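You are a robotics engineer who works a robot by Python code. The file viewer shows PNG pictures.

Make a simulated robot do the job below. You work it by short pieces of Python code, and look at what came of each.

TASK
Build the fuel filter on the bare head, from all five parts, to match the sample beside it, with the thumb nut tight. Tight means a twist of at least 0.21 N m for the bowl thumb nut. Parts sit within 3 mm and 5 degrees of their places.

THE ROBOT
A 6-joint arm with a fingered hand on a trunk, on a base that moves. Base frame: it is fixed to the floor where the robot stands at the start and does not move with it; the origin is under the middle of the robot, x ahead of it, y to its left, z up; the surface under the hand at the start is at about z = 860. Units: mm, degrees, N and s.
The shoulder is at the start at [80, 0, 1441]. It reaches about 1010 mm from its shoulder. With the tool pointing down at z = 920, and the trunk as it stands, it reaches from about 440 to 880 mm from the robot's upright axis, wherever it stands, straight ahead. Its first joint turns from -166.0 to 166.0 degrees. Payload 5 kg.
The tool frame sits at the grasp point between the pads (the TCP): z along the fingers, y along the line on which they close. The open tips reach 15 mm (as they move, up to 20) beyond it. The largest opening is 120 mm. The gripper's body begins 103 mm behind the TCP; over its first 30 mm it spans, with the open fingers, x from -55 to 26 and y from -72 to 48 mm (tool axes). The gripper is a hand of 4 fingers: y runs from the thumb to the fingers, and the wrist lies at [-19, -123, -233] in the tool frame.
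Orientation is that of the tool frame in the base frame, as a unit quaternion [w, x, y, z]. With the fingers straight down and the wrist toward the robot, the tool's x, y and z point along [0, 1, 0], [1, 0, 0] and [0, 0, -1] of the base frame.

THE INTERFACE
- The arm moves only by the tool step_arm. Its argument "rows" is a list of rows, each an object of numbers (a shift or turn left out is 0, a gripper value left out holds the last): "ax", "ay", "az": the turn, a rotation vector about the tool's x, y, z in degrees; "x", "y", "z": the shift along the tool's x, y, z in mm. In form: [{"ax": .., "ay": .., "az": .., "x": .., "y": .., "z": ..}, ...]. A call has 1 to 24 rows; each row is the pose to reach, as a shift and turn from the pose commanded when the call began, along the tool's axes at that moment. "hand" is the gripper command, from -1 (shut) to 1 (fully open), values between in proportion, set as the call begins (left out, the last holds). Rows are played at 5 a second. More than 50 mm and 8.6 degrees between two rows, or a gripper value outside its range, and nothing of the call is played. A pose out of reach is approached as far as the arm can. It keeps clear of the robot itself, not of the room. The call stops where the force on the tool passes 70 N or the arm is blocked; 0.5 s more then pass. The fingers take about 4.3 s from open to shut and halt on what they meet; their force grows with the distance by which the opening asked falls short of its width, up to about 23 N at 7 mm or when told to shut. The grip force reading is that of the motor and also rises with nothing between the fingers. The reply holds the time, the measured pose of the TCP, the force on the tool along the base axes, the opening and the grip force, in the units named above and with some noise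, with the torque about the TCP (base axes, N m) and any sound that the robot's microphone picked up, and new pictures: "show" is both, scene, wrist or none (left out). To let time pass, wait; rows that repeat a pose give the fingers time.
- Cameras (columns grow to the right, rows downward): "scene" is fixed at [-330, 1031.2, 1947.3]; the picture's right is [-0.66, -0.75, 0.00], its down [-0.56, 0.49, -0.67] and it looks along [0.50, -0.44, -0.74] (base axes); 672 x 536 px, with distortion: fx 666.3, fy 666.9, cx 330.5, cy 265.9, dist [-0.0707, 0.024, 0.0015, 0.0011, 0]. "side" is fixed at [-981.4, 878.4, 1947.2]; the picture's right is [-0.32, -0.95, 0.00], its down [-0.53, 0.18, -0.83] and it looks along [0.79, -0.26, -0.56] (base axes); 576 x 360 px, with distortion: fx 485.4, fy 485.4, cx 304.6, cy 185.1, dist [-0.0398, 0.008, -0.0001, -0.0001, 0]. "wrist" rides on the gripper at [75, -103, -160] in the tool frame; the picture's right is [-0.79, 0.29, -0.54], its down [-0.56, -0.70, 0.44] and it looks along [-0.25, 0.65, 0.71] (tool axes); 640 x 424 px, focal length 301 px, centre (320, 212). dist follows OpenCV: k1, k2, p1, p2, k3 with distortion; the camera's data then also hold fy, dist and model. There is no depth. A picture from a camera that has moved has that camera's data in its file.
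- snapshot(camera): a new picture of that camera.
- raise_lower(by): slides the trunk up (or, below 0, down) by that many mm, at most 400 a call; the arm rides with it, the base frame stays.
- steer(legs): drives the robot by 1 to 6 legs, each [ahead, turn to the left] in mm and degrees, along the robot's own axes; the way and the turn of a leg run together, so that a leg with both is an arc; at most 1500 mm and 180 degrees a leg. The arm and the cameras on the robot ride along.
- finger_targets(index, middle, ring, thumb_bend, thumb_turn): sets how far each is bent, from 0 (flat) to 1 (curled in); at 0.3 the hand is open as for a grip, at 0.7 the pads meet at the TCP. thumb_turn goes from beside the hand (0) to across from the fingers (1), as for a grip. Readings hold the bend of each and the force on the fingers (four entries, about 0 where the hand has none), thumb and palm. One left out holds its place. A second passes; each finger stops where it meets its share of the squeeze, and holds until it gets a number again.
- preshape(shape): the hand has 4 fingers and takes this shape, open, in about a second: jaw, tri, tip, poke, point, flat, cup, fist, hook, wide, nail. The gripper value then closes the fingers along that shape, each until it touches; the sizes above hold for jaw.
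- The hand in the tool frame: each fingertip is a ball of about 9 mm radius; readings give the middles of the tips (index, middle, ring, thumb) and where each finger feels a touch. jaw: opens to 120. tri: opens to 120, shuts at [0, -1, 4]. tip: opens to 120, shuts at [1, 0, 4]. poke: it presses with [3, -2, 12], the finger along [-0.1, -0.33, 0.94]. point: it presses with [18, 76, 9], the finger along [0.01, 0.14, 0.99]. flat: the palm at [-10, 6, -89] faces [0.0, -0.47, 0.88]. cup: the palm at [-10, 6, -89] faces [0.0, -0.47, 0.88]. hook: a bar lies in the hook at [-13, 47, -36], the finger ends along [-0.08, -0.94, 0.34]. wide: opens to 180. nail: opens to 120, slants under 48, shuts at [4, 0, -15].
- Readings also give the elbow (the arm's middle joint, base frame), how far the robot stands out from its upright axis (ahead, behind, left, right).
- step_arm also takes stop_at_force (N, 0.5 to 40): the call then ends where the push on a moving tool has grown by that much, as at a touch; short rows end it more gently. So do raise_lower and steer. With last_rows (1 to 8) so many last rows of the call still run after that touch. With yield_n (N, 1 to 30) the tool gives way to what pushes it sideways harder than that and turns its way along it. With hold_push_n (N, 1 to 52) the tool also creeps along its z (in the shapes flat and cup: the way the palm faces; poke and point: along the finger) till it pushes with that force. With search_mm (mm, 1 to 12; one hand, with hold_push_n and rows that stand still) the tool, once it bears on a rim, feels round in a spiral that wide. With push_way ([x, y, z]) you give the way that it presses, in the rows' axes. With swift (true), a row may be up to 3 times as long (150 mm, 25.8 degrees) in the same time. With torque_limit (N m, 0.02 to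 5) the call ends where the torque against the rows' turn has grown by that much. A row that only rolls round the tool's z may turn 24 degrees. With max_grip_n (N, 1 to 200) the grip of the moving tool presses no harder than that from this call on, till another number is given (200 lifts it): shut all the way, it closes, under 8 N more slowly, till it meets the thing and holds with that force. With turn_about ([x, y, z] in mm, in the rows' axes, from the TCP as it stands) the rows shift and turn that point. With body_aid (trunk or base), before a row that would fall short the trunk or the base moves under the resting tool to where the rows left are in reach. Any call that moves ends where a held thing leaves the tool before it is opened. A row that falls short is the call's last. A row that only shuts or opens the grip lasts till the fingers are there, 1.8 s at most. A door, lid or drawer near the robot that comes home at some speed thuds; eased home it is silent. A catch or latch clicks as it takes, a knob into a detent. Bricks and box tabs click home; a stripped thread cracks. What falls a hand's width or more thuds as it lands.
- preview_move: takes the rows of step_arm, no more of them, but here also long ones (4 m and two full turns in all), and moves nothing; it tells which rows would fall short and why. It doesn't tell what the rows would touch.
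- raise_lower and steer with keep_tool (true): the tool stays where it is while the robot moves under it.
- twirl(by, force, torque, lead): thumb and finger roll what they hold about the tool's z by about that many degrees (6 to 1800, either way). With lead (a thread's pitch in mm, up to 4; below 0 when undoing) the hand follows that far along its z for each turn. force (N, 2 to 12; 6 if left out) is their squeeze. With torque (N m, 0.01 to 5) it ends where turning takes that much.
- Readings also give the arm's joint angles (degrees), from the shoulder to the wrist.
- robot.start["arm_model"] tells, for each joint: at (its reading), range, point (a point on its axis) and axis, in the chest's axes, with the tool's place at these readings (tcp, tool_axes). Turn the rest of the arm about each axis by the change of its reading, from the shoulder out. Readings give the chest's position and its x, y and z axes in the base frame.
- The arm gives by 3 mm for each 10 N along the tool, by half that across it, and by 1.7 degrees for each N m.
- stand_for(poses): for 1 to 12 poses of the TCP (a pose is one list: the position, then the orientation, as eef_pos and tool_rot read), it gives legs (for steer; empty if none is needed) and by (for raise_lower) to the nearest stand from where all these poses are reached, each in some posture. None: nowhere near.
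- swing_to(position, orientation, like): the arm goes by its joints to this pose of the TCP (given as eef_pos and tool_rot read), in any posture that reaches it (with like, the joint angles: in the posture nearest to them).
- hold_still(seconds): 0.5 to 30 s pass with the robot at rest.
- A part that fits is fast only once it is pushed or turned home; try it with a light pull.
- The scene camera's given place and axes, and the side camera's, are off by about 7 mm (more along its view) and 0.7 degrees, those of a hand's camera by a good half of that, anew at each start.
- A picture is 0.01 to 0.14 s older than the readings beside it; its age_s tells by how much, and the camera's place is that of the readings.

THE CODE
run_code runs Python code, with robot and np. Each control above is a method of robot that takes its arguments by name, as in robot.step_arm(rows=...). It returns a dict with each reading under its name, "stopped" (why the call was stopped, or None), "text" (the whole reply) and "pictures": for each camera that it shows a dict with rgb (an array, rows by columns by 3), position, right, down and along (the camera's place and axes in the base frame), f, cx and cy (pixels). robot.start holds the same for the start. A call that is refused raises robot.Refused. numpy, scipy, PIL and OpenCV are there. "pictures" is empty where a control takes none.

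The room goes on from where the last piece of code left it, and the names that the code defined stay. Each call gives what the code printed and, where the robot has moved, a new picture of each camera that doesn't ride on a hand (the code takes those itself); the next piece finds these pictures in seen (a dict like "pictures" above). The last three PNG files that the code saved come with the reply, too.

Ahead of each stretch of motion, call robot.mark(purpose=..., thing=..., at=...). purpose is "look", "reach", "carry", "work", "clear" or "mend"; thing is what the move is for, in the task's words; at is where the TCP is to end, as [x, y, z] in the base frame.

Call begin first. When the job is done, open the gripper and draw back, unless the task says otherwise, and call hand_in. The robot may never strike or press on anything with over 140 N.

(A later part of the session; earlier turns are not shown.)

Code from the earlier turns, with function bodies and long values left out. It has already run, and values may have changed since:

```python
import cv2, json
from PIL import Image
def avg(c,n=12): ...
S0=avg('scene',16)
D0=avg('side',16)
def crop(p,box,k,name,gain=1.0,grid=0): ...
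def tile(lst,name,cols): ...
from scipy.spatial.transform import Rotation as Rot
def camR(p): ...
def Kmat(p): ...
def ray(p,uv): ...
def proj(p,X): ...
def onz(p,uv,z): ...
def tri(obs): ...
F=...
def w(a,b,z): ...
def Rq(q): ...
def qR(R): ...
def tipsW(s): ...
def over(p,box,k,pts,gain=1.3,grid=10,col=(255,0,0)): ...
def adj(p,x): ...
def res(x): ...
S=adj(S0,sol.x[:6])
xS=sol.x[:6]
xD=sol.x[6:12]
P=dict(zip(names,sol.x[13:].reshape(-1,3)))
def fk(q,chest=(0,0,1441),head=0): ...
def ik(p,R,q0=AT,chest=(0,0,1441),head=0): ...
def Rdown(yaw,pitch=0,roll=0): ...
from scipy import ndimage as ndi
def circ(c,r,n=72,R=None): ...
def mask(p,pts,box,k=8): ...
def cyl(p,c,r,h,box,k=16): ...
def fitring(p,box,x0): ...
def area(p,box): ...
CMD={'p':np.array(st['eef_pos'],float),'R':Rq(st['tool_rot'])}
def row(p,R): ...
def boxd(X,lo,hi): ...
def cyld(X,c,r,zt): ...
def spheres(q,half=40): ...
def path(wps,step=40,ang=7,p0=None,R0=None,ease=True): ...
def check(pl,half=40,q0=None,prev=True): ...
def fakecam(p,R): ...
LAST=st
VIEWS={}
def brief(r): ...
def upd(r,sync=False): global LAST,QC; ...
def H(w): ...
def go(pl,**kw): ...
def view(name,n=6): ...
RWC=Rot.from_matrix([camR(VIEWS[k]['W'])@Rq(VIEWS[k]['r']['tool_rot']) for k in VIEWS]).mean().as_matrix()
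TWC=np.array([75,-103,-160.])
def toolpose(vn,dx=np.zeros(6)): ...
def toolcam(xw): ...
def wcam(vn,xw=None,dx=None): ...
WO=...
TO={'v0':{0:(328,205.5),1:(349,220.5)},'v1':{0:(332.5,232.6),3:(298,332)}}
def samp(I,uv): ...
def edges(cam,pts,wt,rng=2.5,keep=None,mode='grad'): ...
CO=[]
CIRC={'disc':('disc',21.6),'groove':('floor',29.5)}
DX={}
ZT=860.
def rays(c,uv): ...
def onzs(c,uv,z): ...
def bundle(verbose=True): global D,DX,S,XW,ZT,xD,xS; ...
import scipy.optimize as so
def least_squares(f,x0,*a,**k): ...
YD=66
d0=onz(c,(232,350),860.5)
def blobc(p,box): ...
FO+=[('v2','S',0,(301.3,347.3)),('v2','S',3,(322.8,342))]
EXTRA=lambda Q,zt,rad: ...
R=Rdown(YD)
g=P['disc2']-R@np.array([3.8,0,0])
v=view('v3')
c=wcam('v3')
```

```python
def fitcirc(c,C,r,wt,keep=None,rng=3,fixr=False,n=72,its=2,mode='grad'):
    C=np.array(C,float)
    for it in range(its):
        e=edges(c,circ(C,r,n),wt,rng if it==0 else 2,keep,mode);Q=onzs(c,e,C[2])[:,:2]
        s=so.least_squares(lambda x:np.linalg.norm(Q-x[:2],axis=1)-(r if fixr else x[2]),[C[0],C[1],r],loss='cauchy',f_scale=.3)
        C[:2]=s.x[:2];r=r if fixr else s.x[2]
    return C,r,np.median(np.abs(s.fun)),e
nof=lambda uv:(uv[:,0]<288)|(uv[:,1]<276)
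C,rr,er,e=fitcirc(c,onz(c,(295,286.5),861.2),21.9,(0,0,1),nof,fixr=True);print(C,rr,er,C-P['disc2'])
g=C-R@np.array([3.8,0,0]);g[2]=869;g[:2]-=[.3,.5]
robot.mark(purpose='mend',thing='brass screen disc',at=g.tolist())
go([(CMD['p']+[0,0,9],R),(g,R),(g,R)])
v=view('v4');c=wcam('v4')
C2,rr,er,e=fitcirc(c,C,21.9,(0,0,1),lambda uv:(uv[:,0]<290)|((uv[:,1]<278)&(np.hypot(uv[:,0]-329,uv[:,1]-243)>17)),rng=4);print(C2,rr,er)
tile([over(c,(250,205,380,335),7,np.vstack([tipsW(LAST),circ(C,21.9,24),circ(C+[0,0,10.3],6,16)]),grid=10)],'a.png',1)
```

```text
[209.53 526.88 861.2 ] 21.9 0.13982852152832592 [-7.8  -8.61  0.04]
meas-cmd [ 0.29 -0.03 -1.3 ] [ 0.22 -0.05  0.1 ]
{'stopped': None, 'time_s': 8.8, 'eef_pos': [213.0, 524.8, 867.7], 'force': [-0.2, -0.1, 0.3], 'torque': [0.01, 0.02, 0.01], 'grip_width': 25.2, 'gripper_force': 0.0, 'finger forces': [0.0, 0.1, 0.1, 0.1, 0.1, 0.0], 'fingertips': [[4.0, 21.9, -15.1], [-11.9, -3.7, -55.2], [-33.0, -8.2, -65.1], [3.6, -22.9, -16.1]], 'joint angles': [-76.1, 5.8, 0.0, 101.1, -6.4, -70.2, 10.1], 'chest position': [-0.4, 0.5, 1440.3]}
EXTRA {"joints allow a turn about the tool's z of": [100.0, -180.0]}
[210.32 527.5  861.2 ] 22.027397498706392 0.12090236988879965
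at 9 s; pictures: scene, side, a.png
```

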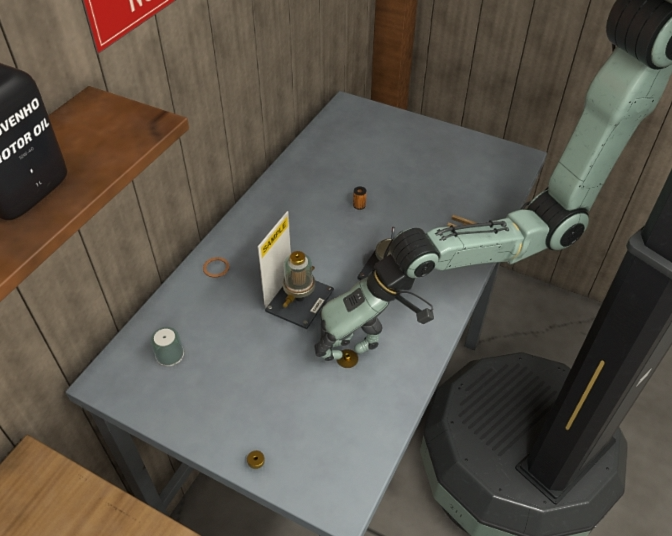

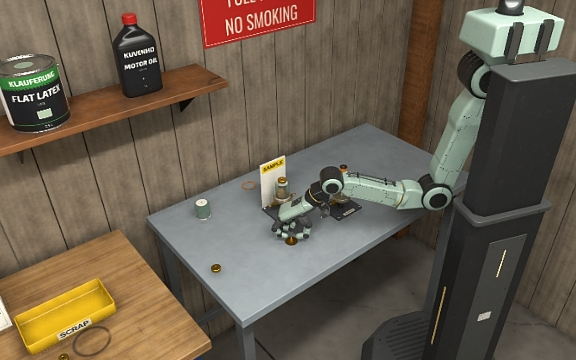

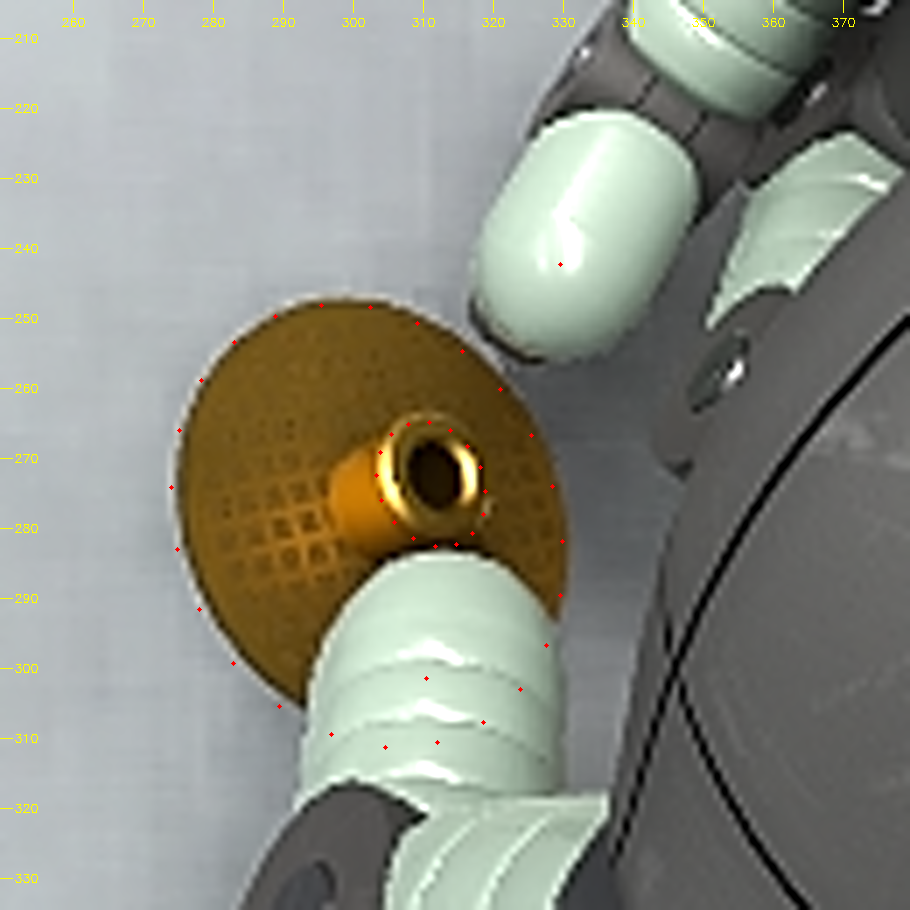

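```python
def intool(X,vn):
    p,R=toolpose(vn,DX.get(vn,np.zeros(6)));return (np.array(X)-p)@R
d=intool(C2,'v4');print(d)
g=CMD['p']+R@np.array([d[0]-3.8,d[1]+.4,0]);g[2]=854.5
robot.mark(purpose='reach',thing='brass screen disc',at=[g[0],g[1],855.5])
r=go([(g+[0,0,z],R) for z in (10,6,3.5,2,1,0)],stop_at_force=2)
```

```text
[3.56 1.37 6.5 ]
meas-cmd [-0.05  0.25  1.1 ] [ 0.22 -0.05  0.1 ]
{'stopped': None, 'time_s': 10.1, 'eef_pos': [213.6, 526.6, 855.6], 'force': [-0.1, -0.6, 0.7], 'torque': [0.01, 0.02, 0.01], 'grip_width': 25.2, 'gripper_force': 0.1, 'finger forces': [1.1, 0.0, 0.0, 0.0, 0.1, 0.1], 'fingertips': [[2.9, 21.1, -14.7], [-11.9, -3.7, -55.2], [-33.0, -8.2, -65.1], [3.6, -22.9, -16.1]], 'joint angles': [-76.0, 5.8, 0.0, 98.9, -6.5, -68.0, 10.3], 'chest position': [0.4, -0.7, 1440.2]}
EXTRA {'touch': [[9.3, 16.0, -6.0], None, None, None], "joints allow a turn about the tool's z of": [150.0, -160.0]}
at 10 s; pictures: scene, side
```

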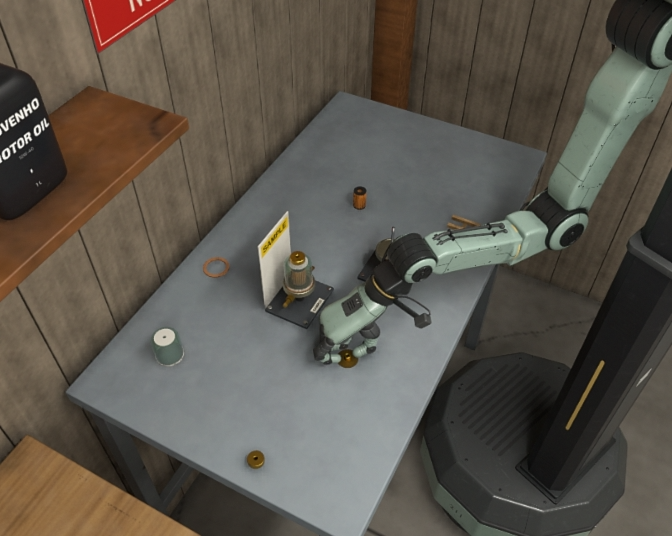

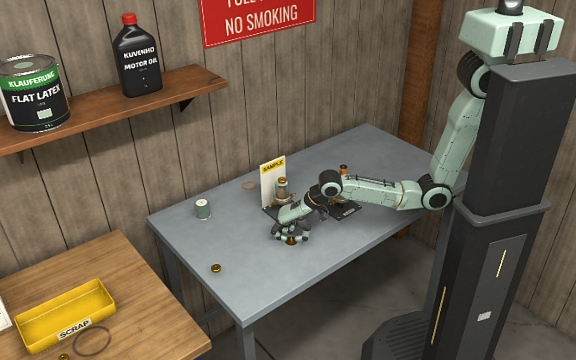

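```python
r=go([(CMD['p'],R)],hand=-1,max_grip_n=8)
v=view('v5');c=wcam('v5')
C3,rr,er,e=fitcirc(c,C2,21.9,(0,0,1),lambda uv:(uv[:,0]<290)|((uv[:,1]<278)&(uv[:,0]<313)),rng=4,fixr=True);print(C3,rr,er,intool(C3,'v5'))
tile([over(c,(250,205,380,335),7,np.vstack([tipsW(LAST),circ(C3,21.9,24),circ(C3+[0,0,10.3],6,16)]),grid=10)],'a.png',1)
```

```text
meas-cmd [0.45 0.05 1.2 ] [ 0.34 -0.07  0.1 ]
{'stopped': None, 'time_s': 12.0, 'eef_pos': [214.1, 526.4, 855.7], 'force': [-0.3, 1.2, 2.2], 'torque': [0.01, -0.03, 0.0], 'grip_width': 6.0, 'gripper_force': 7.6, 'finger forces': [6.4, 0.0, 0.0, 0.0, 4.8, 0.0], 'fingertips': [[5.3, 8.8, -15.0], [-10.4, -5.2, -62.9], [-32.6, -8.6, -71.7], [2.9, -19.4, -16.8]], 'joint angles': [-75.9, 5.7, 0.0, 98.9, -6.4, -67.9, 10.3], 'chest position': [0.3, -0.7, 1440.2]}
EXTRA {'mean force': [0.24, 0.16, 2.43], 'touch': [[5.6, 4.1, -11.7], None, None, [3.0, -10.6, -15.6]], "joints allow a turn about the tool's z of": [150.0, -160.0]}
[207.99 524.07 861.2 ] 21.9 0.08918679577018551 [ 4.64 -4.57 -5.53]
at 12 s; pictures: scene, side, a.png
```

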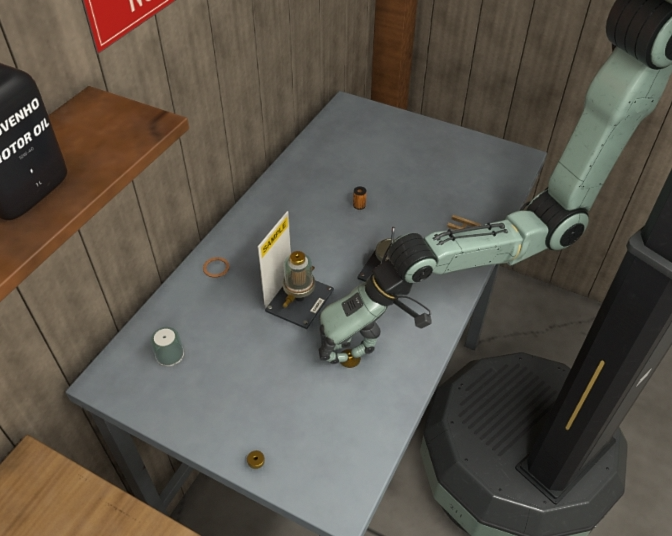

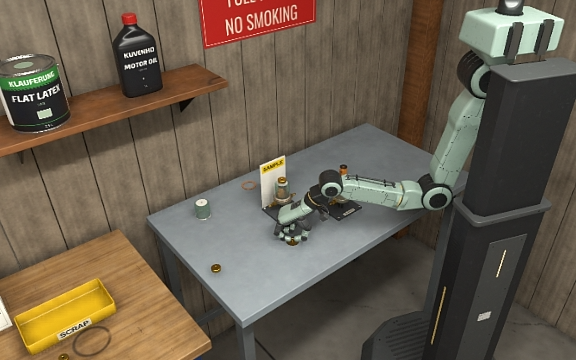

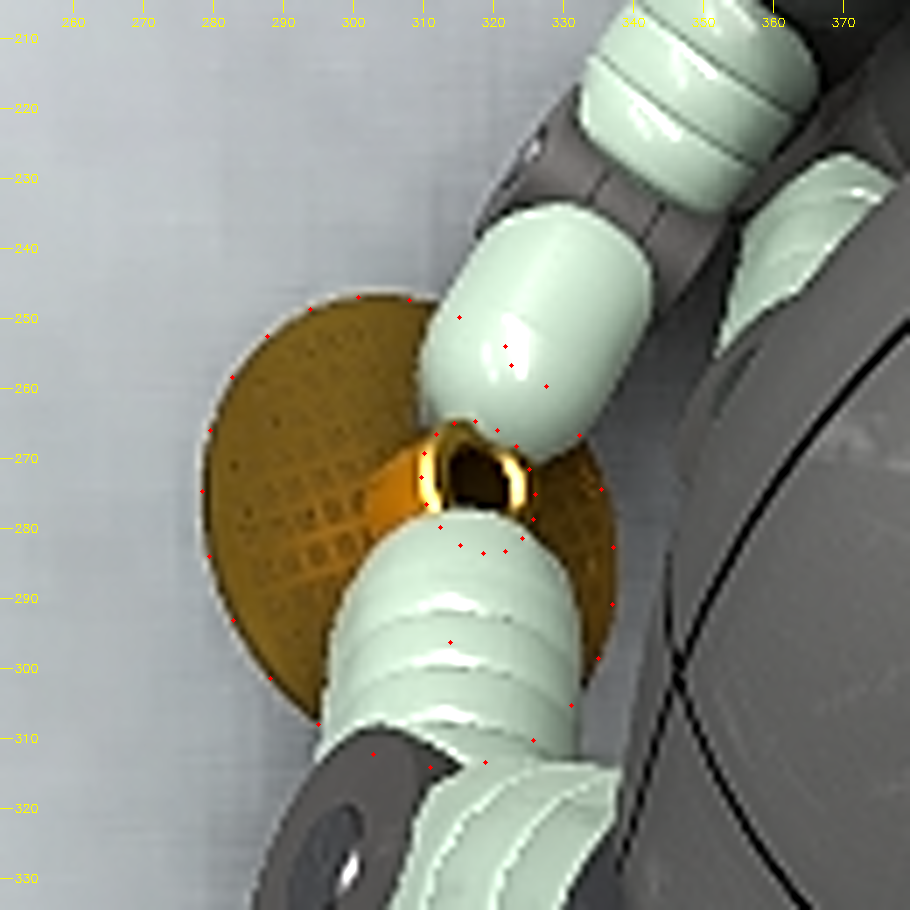

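```python
RH=Rdown(50);off=np.array([4.6,-4.6,-5.5]);STUD=P['stud'].copy()
tg=STUD+[0,0,12]-RH@off
robot.mark(purpose='carry',thing='brass screen disc',at=(P['floor']-RH@off).tolist())
p0=CMD['p'].copy()
pl=[(p0+[0,0,z],R) for z in (5,13,23)]+path([(p0+[5,-15,85],Rdown(65)),((262,400,1008),Rdown(58)),(tg+[-6,10,12],Rdown(51)),(tg,RH)],p0=p0+[0,0,23],step=36)
check(pl,half=20)
r=go(pl)
v=view('v6');c=wcam('v6');p,Rm=toolpose('v6')
tile([over(c,(0,0,640,424),2,np.vstack([tipsW(LAST),P['stud'],P['floor'],P['scr1'],P['scr2'],P['scr7'],P['samplenut']]),grid=50)],'b.png',1)
tile([over(c,(225,215,365,370),7,np.vstack([tipsW(LAST),circ(p+Rm@off,21.9,24),P['stud'],P['floor'],circ(P['groove'],29.9,36)]),grid=10),over(adj(v['S'],xS),(360,190,425,270),11,np.vstack([tipsW(LAST),P['stud'],p+Rm@off]))],'a.png',2)
```

```text
rows 15 ikerr 0.0 qmin [-75.93  -6.88   0.    99.37  -6.48 -97.14  -3.04] qmax [-45.87   7.25   0.   138.62   2.43 -68.96  10.37]
{'sample': (46, 'hand', [251.0, 425.0, 1004.0]), 'stud': (3, 'hand', [333.0, 301.0, 993.0])}
every row is in reach
meas-cmd [-1.1  -1.02  0.01] [ 0.08  0.22 -0.13]
{'stopped': None, 'time_s': 15.5, 'eef_pos': [331.7, 299.9, 992.9], 'force': [-1.1, 0.1, -0.1], 'torque': [0.0, -0.02, 0.01], 'grip_width': 3.6, 'gripper_force': 3.8, 'finger forces': [4.8, 0.0, 0.0, 0.1, 4.7, 0.1], 'fingertips': [[5.9, 7.5, -15.0], [-11.4, -2.6, -68.0], [-33.4, -5.8, -77.0], [2.9, -18.9, -15.9]], 'joint angles': [-45.8, -7.2, 0.0, 138.1, 2.6, -94.2, -3.0], 'chest position': [0.5, -0.6, 1440.2]}
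EXTRA {'touch': [[4.9, 1.1, -14.1], None, None, [3.5, -10.9, -14.9]], "joints allow a turn about the tool's z of": [60.0, -60.0]}
at 16 s; pictures: scene, side, b.png, a.png
```

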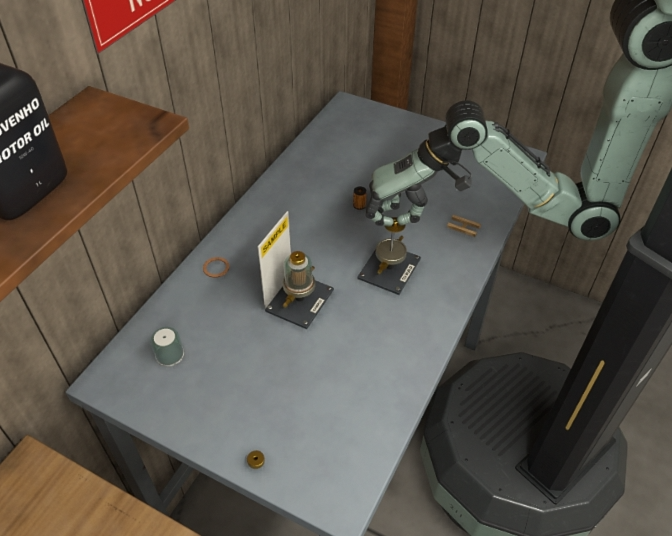

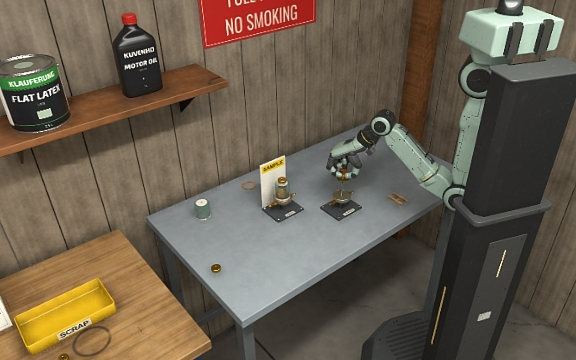

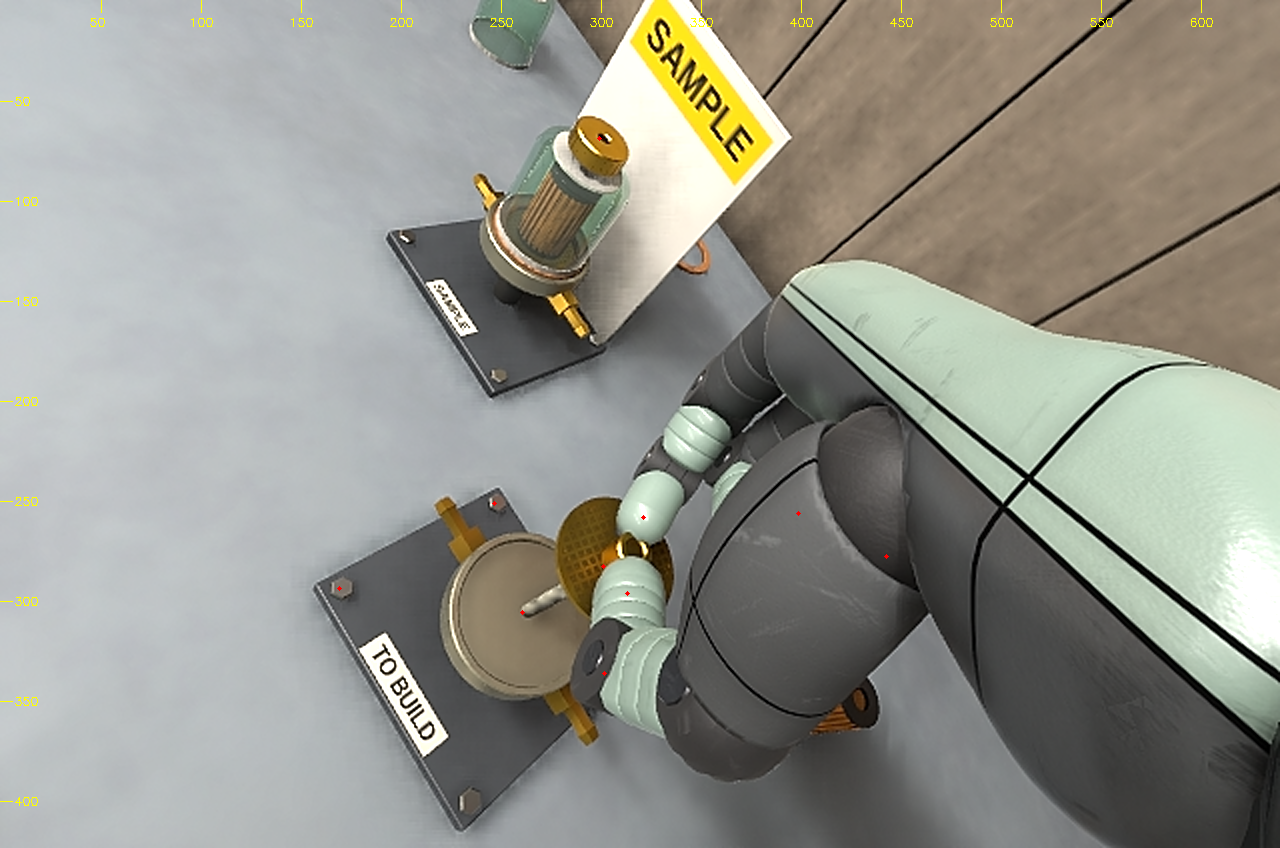

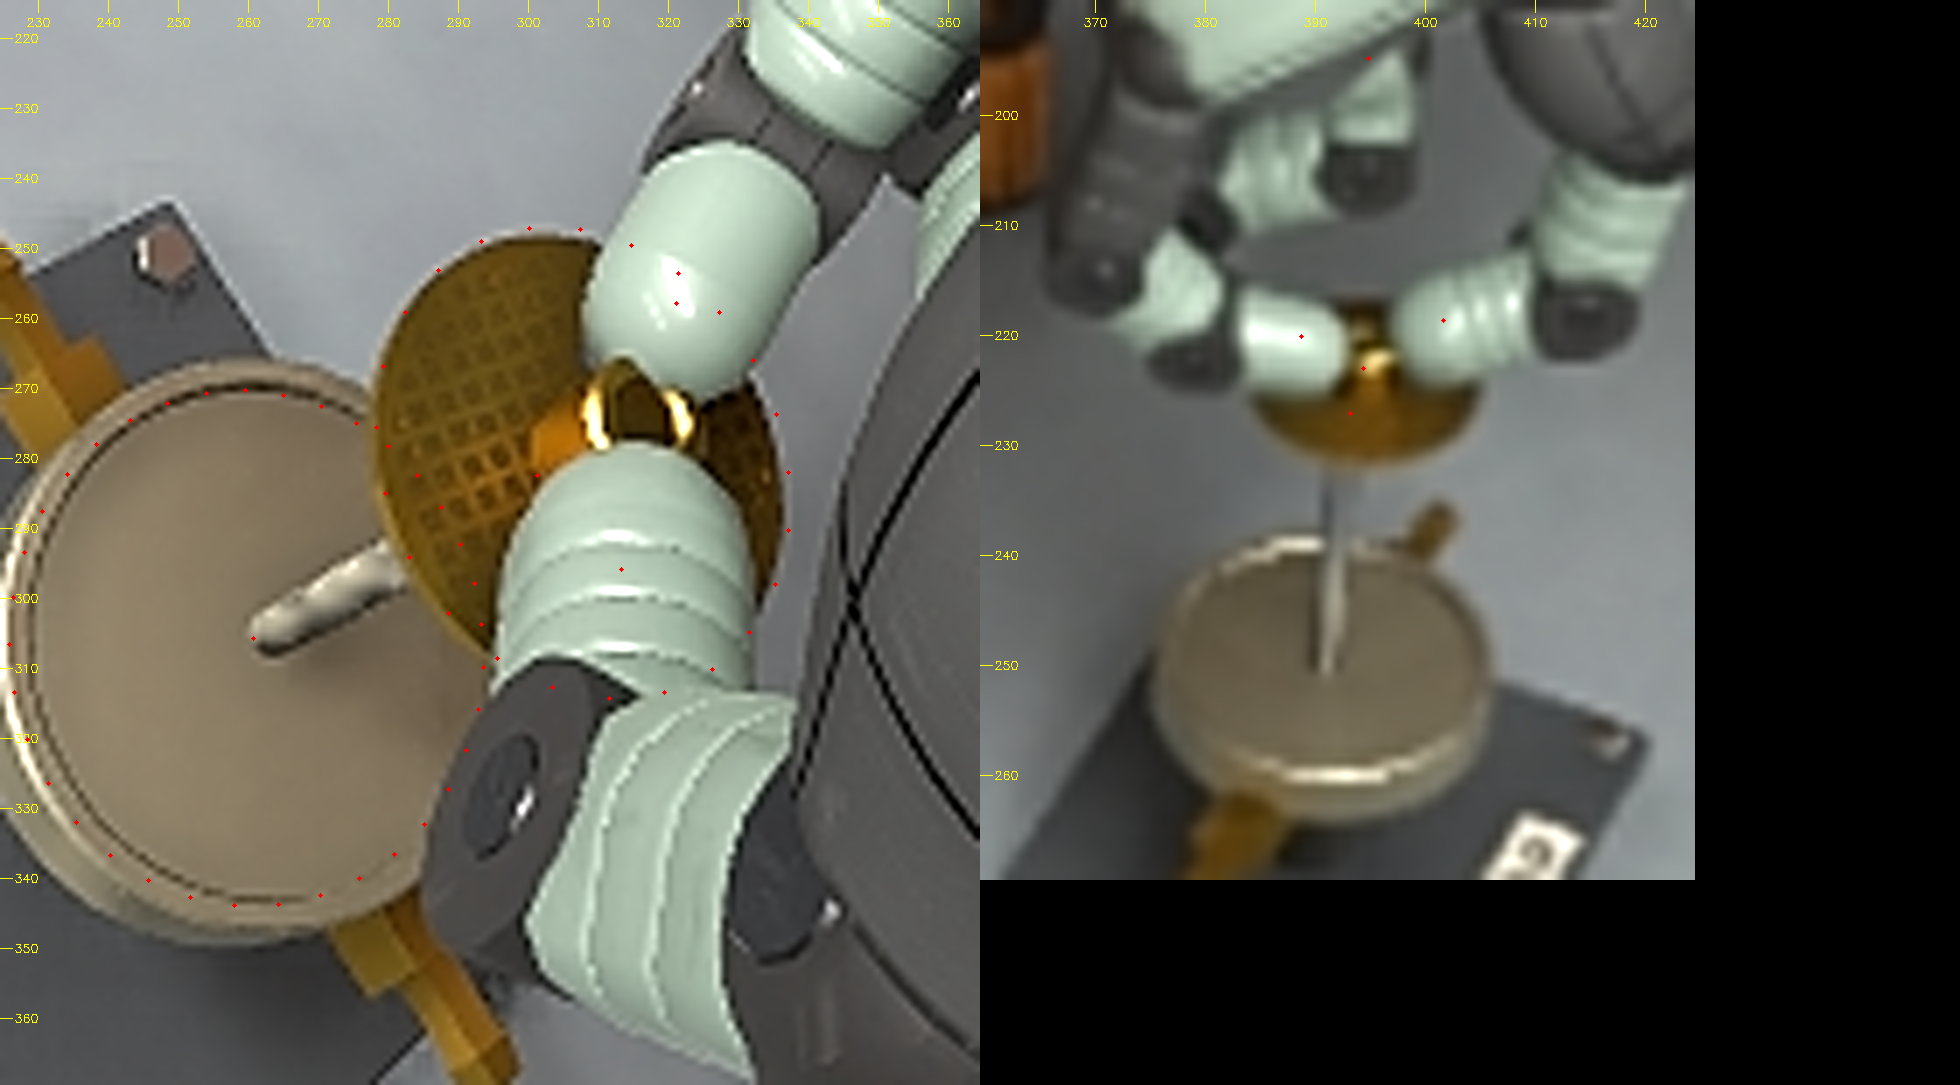

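```python
cs=[(248,251),(170,293),(235,401),(203,118),(249,187),(302,69),(393,68),(431,352)]
tile([crop(c,(x-13,y-13,x+13,y+13),14,None,1.3,5) for x,y in cs],'a.png',4)
tile([over(adj(v['D'],xD),(320,155,365,205),16,np.vstack([tipsW(LAST),P['stud'],circ(p+Rm@off,21.9,16)]),grid=5),crop(c,(252,282,290,315),24,None,1.3,5)],'b.png',2)
for k in VIEWS: print(k,VIEWS[k]['W']['position']-(toolpose(k)[0]+toolpose(k)[1]@TWC), np.array(VIEWS[k]['r']['eef_pos'])-fk(np.array(VIEWS[k]['r']['joint angles']),(0,0,1441))[0],VIEWS[k]['r']['chest position'])
```

```text
v1 [-0.07  0.3   0.48] [-0.29 -0.06 -0.2 ] [-1.1, 0.7, 1440.8]
v0 [ 0.77 -0.8  -0.26] [-0.01  0.79  0.21] [-0.9, 0.7, 1440.8]
v2 [-1.36 -3.37 -1.25] [-0.09  2.44 -0.22] [-0.9, 0.8, 1440.8]
v3 [1.28 1.34 0.61] [ 0.03 -0.99 -0.41] [-1.1, -0.8, 1439.8]
v4 [-0.16  0.41  0.65] [ 0.69 -0.09 -1.59] [-0.4, 0.5, 1440.3]
v5 [-0.45  0.22 -0.22] [-0.03  0.39  0.09] [0.3, -0.7, 1440.2]
v6 [-1.43 -0.7   0.33] [0.63 0.44 0.65] [0.5, -0.6, 1440.2]
at 16 s; pictures: a.png, b.png
```

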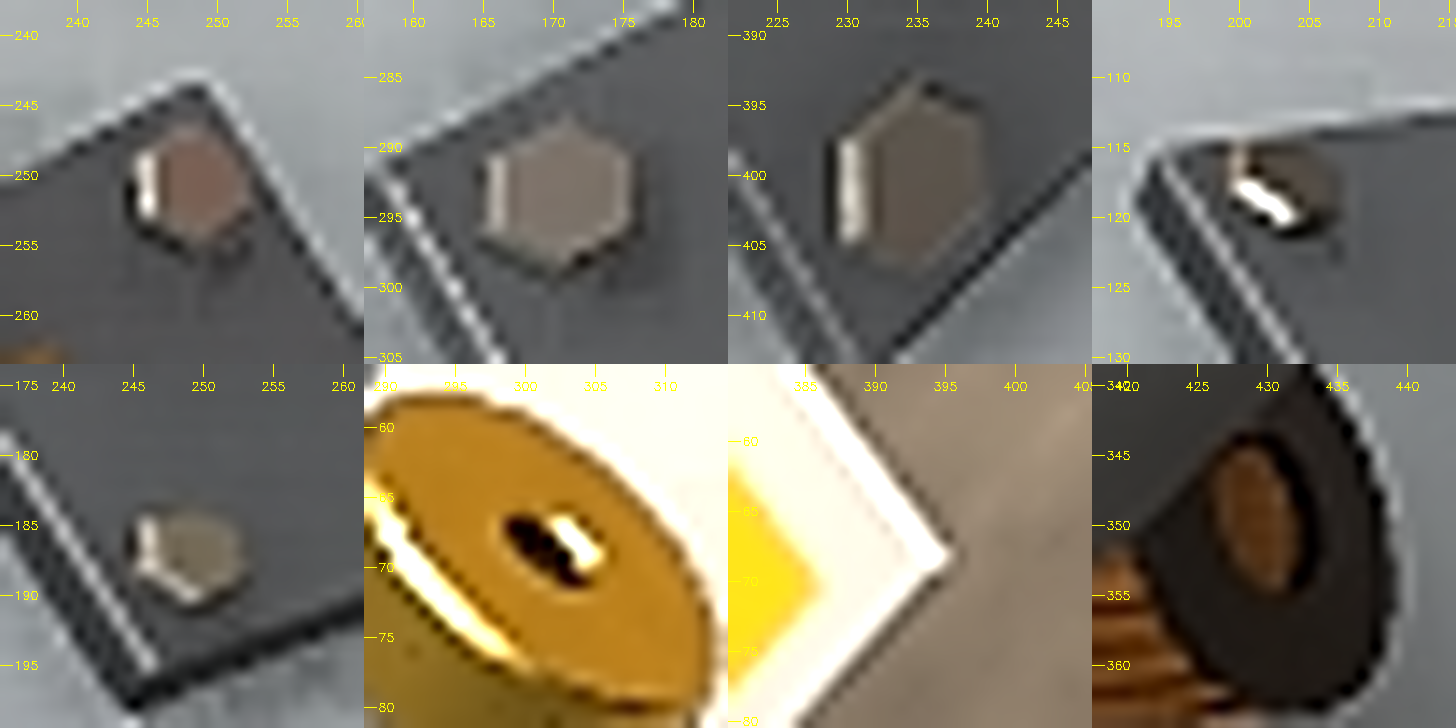

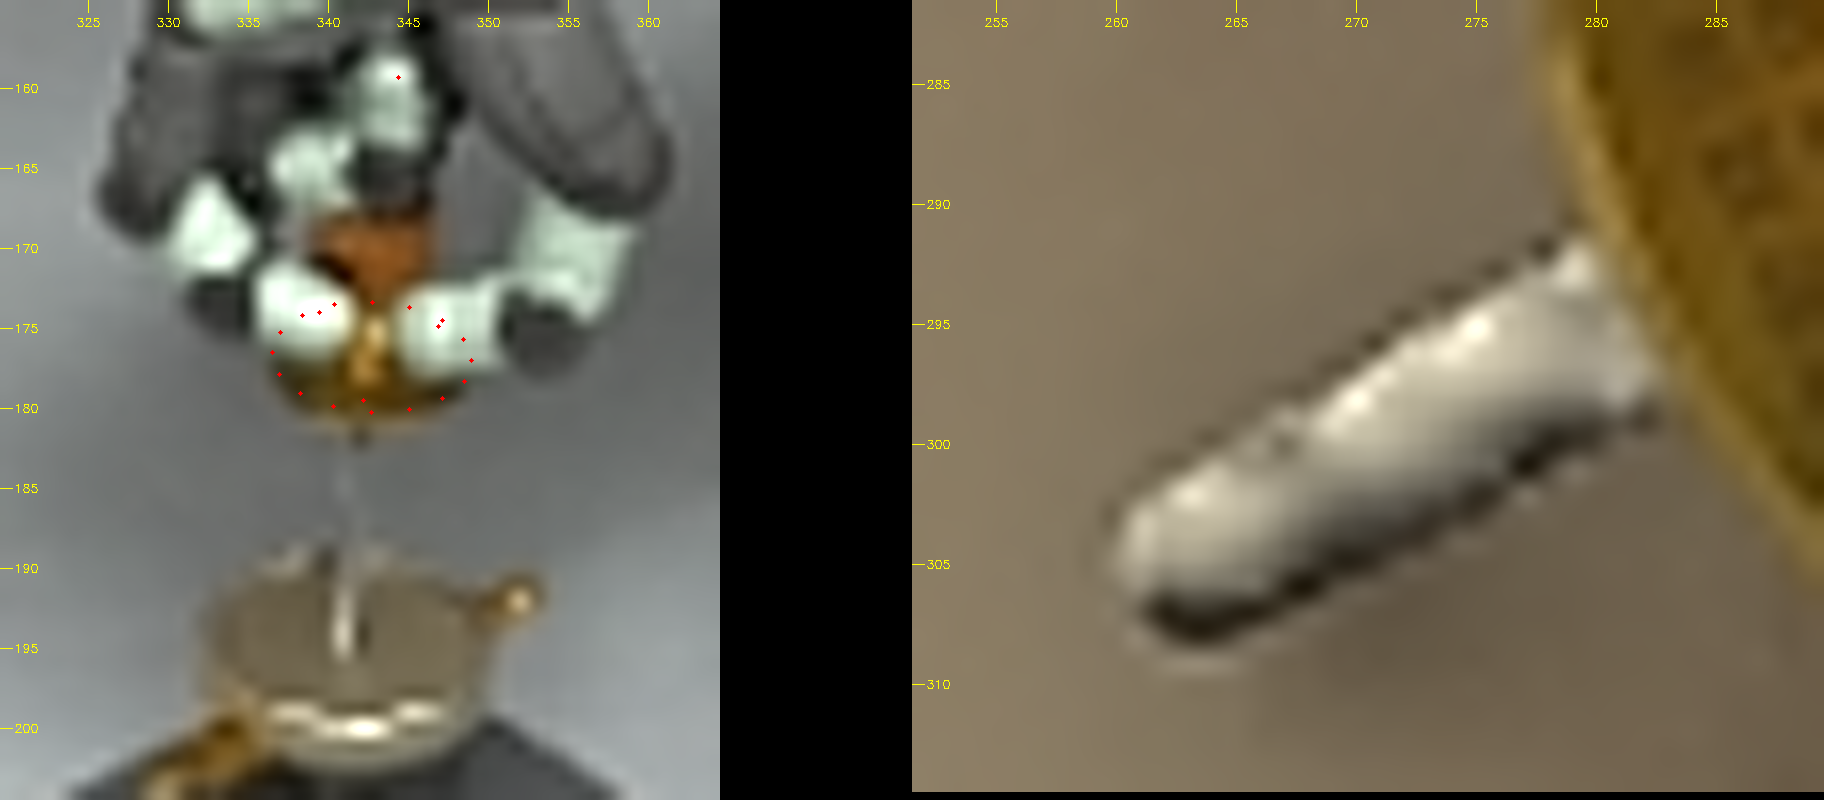

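```python
old=VIEWS['v6'];v=view('v6')
def shift(a,b,box):
    A=a['f32'][box[1]:box[3],box[0]:box[2]].mean(2).astype(np.float32);B=b['f32'][box[1]:box[3],box[0]:box[2]].mean(2).astype(np.float32)
    return cv2.findTransformECC(A,B,np.eye(2,3,dtype=np.float32),cv2.MOTION_TRANSLATION,(3,100,1e-6),None,1)[1][:,2]
o6={'scr1':(248.9,250.5),'scr2':(171,293),'scr3':(235.1,400),'scr5':(203.5,117.2),'scr6':(249.3,186.6),'samplenut':(301.9,68.6),'card2':(394.8,68.5),'eltop':(430.0,349.6),'floor':(263,304.6)}
WO['v6']={}
for k,(x,y) in o6.items():
    s=shift(old['W'],v['W'],(int(x)-14,int(y)-14,int(x)+14,int(y)+14));WO['v6'][k]=(x+s[0],y+s[1]);print(k,s,end=';')
print(v['W']['position']-old['W']['position'])
def toolpose(vn,dx=np.zeros(6)):
    W=VIEWS[vn]['W'];R=camR(W).T@RWC
    return W['position']-R@TWC+dx[3:]*2,Rot.from_rotvec(np.radians(dx[:3])).as_matrix()@R
bundle(False);c=wcam('v6')
CO.append(('v6','groove',edges(c,circ(P['groove'],29.9,64),(-1,-1,-1),2.,lambda uv:uv[:,0]<275,'val')))
bundle();c=wcam('v6');p,Rm=toolpose('v6',DX['v6']);print('tool',p,CMD['p'])
Sv=adj(v['S'],xS)
C0=p+Rm@off
eW=edges(c,circ(C0,21.7,72),(0,0,1),2.5,lambda uv:(uv[:,0]<291)|((uv[:,1]<270)&(uv[:,0]<308))|((uv[:,0]>333)&(uv[:,1]>273)&(uv[:,1]<297)))
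eS=edges(Sv,circ(C0-[0,0,1],21.9,48),(0,0,1),2,lambda uv:uv[:,1]>227)
def dcurve(cam,pts,e):
    uv=proj(cam,pts);d=e[:,None]-uv[None];i=np.linalg.norm(d,axis=2).argmin(1)
    t=np.roll(uv,-1,0)-np.roll(uv,1,0);n=np.c_[t[:,1],-t[:,0]];n/=np.linalg.norm(n,axis=1)[:,None];return (d[np.arange(len(e)),i]*n[i]).sum(1)
def f(x):
    Rt=Rot.from_rotvec([x[3],x[4],0],degrees=True).as_matrix();pts=circ(x[:3],21.9,360,Rt)
    return np.r_[dcurve(c,pts,eW)/.4,dcurve(Sv,pts,eS)/.6,(proj(c,x[:3]+Rt@[0,0,10.3])[0]-[315.6,274.3])/.5]
s=so.least_squares(f,np.r_[C0,0,0],diff_step=None);print(s.x,s.cost,'in tool',intool(s.x[:3],'v6'),'tilt tool',Rm.T@[s.x[3],s.x[4],0],'stud-disc',P['stud']-s.x[:3])
Rt=Rot.from_rotvec([s.x[3],s.x[4],0],degrees=True).as_matrix();pts=np.vstack([circ(s.x[:3],21.9,36,Rt),circ(s.x[:3]+Rt@[0,0,10.3],6,16,Rt),circ(P['groove'],29.9,36),np.linspace(P['floor'],P['stud'],8)])
tile([over(c,(225,215,365,370),7,pts,grid=10),over(Sv,(360,190,425,270),11,pts)],'a.png',2)
```

```text
scr1 [0. 0.];scr2 [-0. -0.];scr3 [-0.  0.];scr5 [-0.  0.];scr6 [0. 0.];samplenut [-0. -0.];card2 [-0. -0.];eltop [ 0. -0.];floor [-0.01  0.  ];[0. 0. 0.]
cost 43.53777405054683 XW [-0.2   0.16  0.07  7.95 -3.34 -0.62] ZT 860.7366734034724 {'disc': np.float64(21.85445821147119), 'groove': np.float64(29.676288458947297), 'disc2': np.float64(21.759944614658792)}
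{'v1': array([ 0.02,  0.02, -0.06,  0.53, -0.25,  0.24]), 'v0': array([ 0.  , -0.  ,  0.01, -0.21, -0.03, -0.08]), 'v2': array([ 0.  ,  0.02, -0.03,  0.02,  0.27,  0.09]), 'v6': array([-0.04, -0.02,  0.1 , -0.08,  0.05, -0.18])}
{'gasket': [576.2, 587.7, 862.7], 'bowltop': [444.0, 787.3, 917.5], 'disc': [261.6, 573.6, 861.3], 'nuttop': [149.7, 791.1, 874.4], 'eltop': [524.7, 209.1, 904.6], 'stud': [326.3, 299.2, 987.8], 'headc': [326.3, 299.2, 920.9], 'samplenut': [384.2, 505.7, 997.2], 'floor': [326.3, 299.2, 918.8], 'groove': [326.3, 299.2, 921.1], 'disc2': [216.7, 532.6, 861.3]}
v1 {'scr1': [0.0, 0.2], 'scr2': [-0.0, -0.0], 'scr7': [0.0, -0.0], 'scr5': [-0.4, 0.2], 'scr6': [-0.5, 0.0], 'card1': [0.4, -0.2], 'card2': [0.4, 0.1], 'bowltop': [0.1, -0.2], 'stud': [0.2, -0.2], 'floor': [-0.0, 0.0], 'samplenut': [0.3, 0.1]}
v2 {'nuttop': [0.2, -0.0], 'bowltop': [-0.1, 0.1]}
v6 {'scr1': [-0.3, 0.2], 'scr2': [0.2, 0.1], 'scr3': [0.1, -0.3], 'scr5': [-0.1, 0.2], 'scr6': [-0.3, 0.3], 'samplenut': [-0.3, -0.1], 'card2': [0.2, -0.2], 'eltop': [0.1, -0.2], 'floor': [0.2, 0.3]}
v0 tips [[0.4, -0.3], [-0.6, -0.4]]
v1 tips [[0.0, 0.2], [-0.4, 0.4]]
v2 tips [[0.6, -1.2], [-1.1, 1.3]]
v1 disc 0.04 0.26
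v1 groove 0.03 0.16
v2 disc2 -0.04 0.12
v6 groove -0.03 0.17
cost 45.02342806259008 XW [-0.2   0.16  0.08  7.93 -3.33 -0.64] ZT 860.731688410032 {'disc': np.float64(21.855484615097534), 'groove': np.float64(29.664900772994486), 'disc2': np.float64(21.761239692032785)}
{'v1': array([ 0.03,  0.02, -0.05,  0.53, -0.26,  0.23]), 'v0': array([ 0.  , -0.  ,  0.01, -0.21, -0.03, -0.08]), 'v2': array([ 0.  ,  0.02, -0.03,  0.02,  0.27,  0.09]), 'v6': array([-0.04, -0.02,  0.1 , -0.08,  0.06, -0.18])}
{'gasket': [576.3, 587.7, 862.7], 'bowltop': [444.0, 787.3, 917.6], 'disc': [261.6, 573.6, 861.3], 'nuttop': [149.7, 791.1, 874.4], 'eltop': [524.8, 209.1, 904.6], 'stud': [326.3, 299.2, 987.7], 'headc': [326.3, 299.2, 920.9], 'samplenut': [384.2, 505.7, 997.2], 'floor': [326.3, 299.2, 918.7], 'groove': [326.3, 299.2, 920.7], 'disc2': [216.7, 532.6, 861.3]}
tool [330.04 299.3  992.82] [332.8  300.92 992.89]
[323.88 298.46 996.98  -2.23   1.65] 19.338284608866047 in tool [ 4.2  -4.61 -4.14] tilt tool [ 2.77 -0.17  0.01] stud-disc [ 2.44  0.75 -9.25]
at 16 s; pictures: a.png
```

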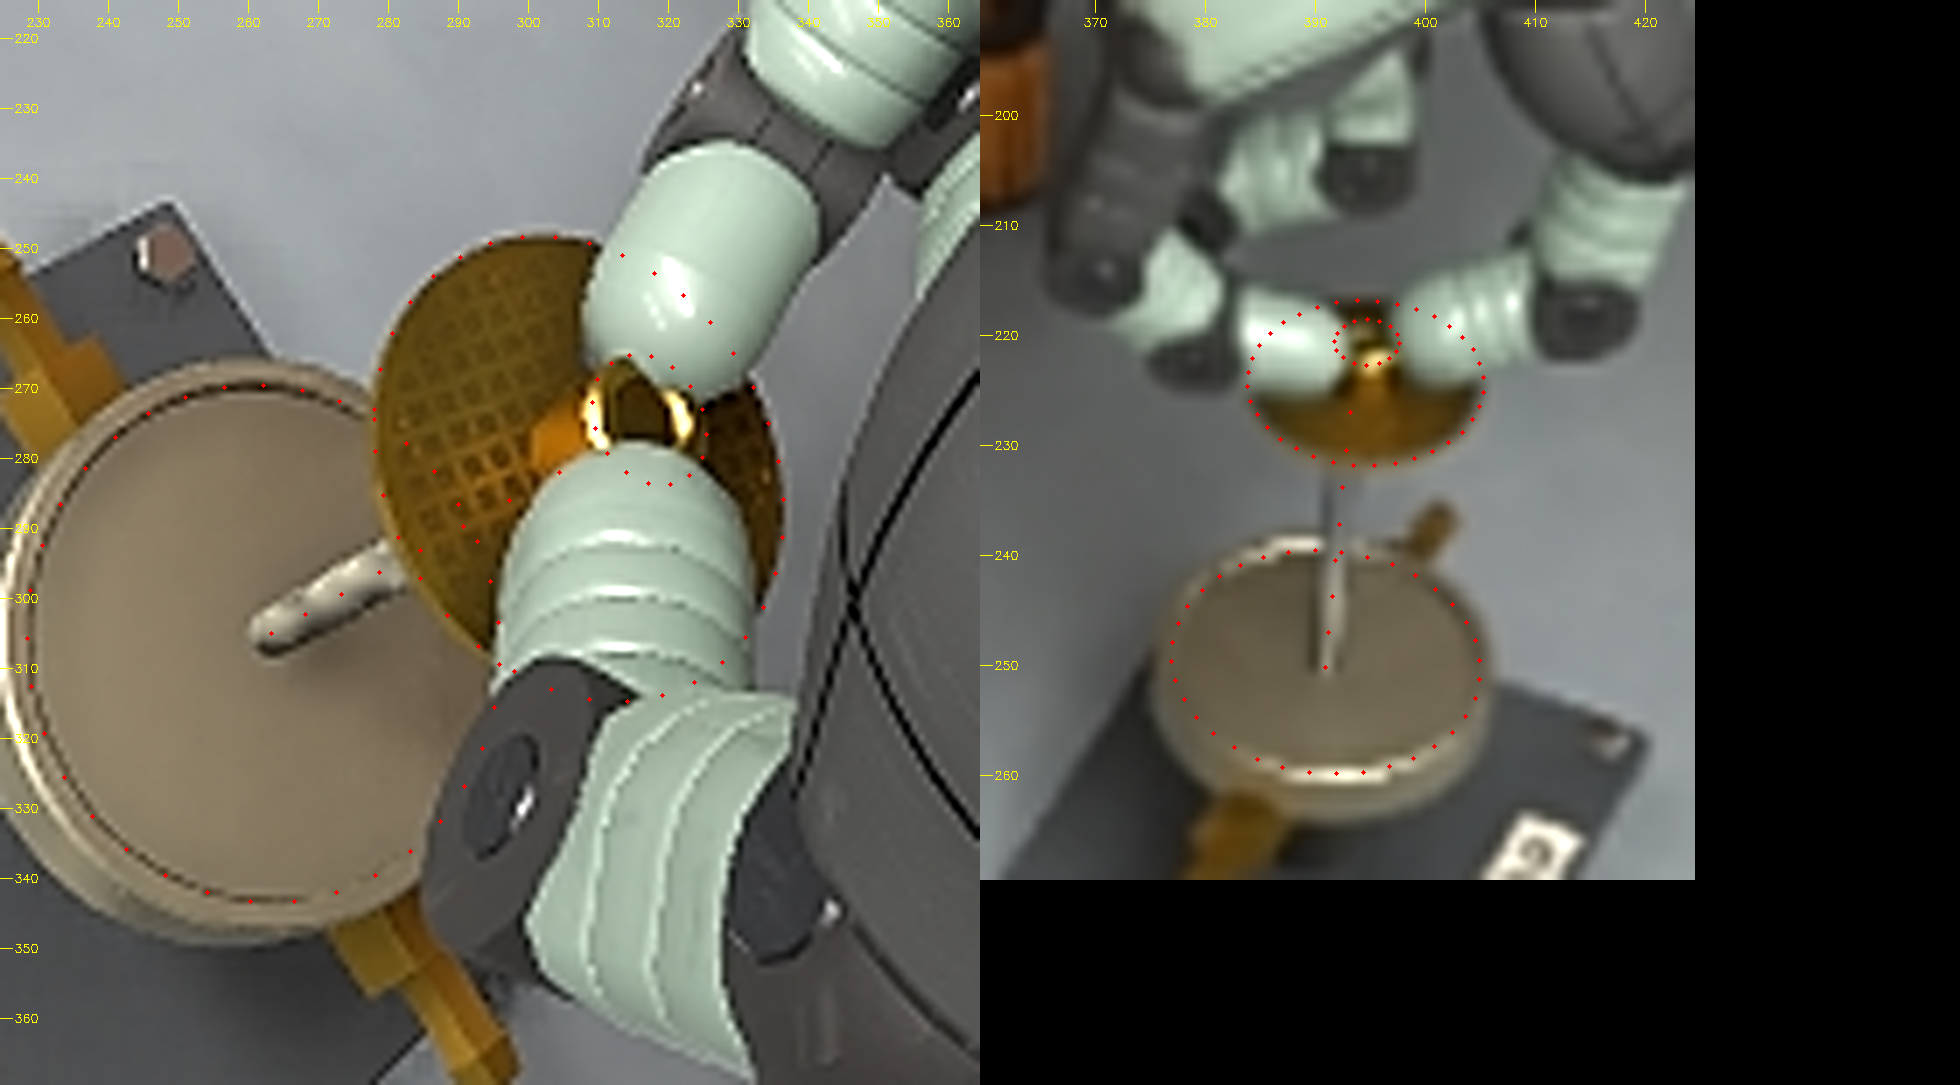

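```python
def toolpose(vn,dx=np.zeros(6)):
    v=VIEWS[vn];W=v['W'];R=camR(W).T@RWC;p=W['position']-R@TWC
    if vn!='v2':
        p=(p+np.array(v['r']['eef_pos']))/2;R=Rot.from_matrix([Rq(v['r']['tool_rot']),R]).mean().as_matrix()
    return p+dx[3:]*1.5,Rot.from_rotvec(np.radians(dx[:3])).as_matrix()@R
bundle(False)
def locate(vn,keep=lambda uv:uv[:,0]<275):
    # shift the view's pose so that the head's groove falls on its known place
    DX[vn]=np.zeros(6)
    C,_,er,e=fitcirc(wcam(vn),P['groove'],CIRC['groove'][1],(-1,-1,-1),keep,3,True,mode='val')
    DX[vn][3:]=(P['groove']-C)/1.5;print('groove off',C-P['groove'],round(er,2),len(e),'tool',toolpose(vn,DX[vn])[0],'tool-cmd',toolpose(vn,DX[vn])[0]-CMD['p'])
    return wcam(vn)
off=np.array([4.2,-4.6,-4.3])
p,Rm=toolpose('v6',DX['v6']);dlt=P['stud']-(p+Rm@off);print(dlt)
g=CMD['p']+[dlt[0],dlt[1],dlt[2]+3]
go([(g+[0,0,3],RH),(g,RH)])
v=view('v7');c=locate('v7');p,Rm=toolpose('v7',DX['v7']);print('stud-disc',P['stud']-(p+Rm@off),shift(VIEWS['v6']['W'],v['W'],(283,255,305,290)))
Sv=adj(v['S'],xS);pts=np.vstack([circ(p+Rm@off,21.9,36,Rt),circ(P['groove'],29.7,36),np.linspace(P['floor'],P['stud'],8)])
tile([over(c,(225,215,365,370),5,pts,grid=10),over(Sv,(360,190,425,270),10,pts)],'a.png',2)
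```

```text
cost 47.07684297654461 XW [-0.21  0.16  0.11  7.93 -3.29 -0.6 ] ZT 860.7083509839179 {'disc': np.float64(21.84026652117461), 'groove': np.float64(29.59861611910484), 'disc2': np.float64(21.752144055026637)}
{'v1': array([ 0.03,  0.01, -0.06,  0.77, -0.17,  0.31]), 'v0': array([ 0.  , -0.  ,  0.01, -0.18, -0.02, -0.09]), 'v2': array([ 0.  ,  0.02, -0.03,  0.07,  0.25,  0.09]), 'v6': array([-0.05, -0.01,  0.11, -0.4 , -0.03, -0.25])}
{'gasket': [576.2, 587.6, 862.7], 'bowltop': [443.8, 787.1, 917.6], 'disc': [261.8, 573.5, 861.3], 'nuttop': [149.7, 790.8, 874.4], 'eltop': [524.7, 209.5, 904.9], 'stud': [326.4, 299.3, 987.8], 'headc': [326.4, 299.3, 921.0], 'samplenut': [384.2, 505.7, 997.1], 'floor': [326.4, 299.3, 919.1], 'groove': [326.4, 299.3, 921.0], 'disc2': [216.8, 532.4, 861.2]}
[ 2.22  0.67 -9.22]
meas-cmd [-0.62 -0.89 -2.07] [-0.07  0.15 -0.13]
{'stopped': None, 'time_s': 16.3, 'eef_pos': [334.4, 300.7, 984.6], 'force': [0.7, 0.0, 0.2], 'torque': [0.01, 0.01, 0.01], 'grip_width': 3.9, 'gripper_force': 4.1, 'finger forces': [4.7, 0.0, 0.0, 0.1, 4.6, 0.1], 'fingertips': [[5.9, 7.5, -15.0], [-11.2, -4.3, -64.0], [-32.7, -7.0, -74.0], [2.9, -18.9, -15.9]], 'joint angles': [-45.5, -7.4, 0.0, 137.0, 2.7, -92.8, -3.3], 'chest position': [0.4, -0.5, 1440.2]}
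EXTRA {'touch': [[5.1, 1.1, -15.7], None, None, [2.6, -11.7, -14.7]], "joints allow a turn about the tool's z of": [60.0, -60.0]}
groove off [ 0.82 -0.26  0.  ] 0.09 43 tool [333.69 301.4  984.99] tool-cmd [-1.33 -0.19 -1.68]
stud-disc [-1.1  -1.26 -1.53] [-0.14 -0.44]
at 16 s; pictures: scene, side, a.png
```

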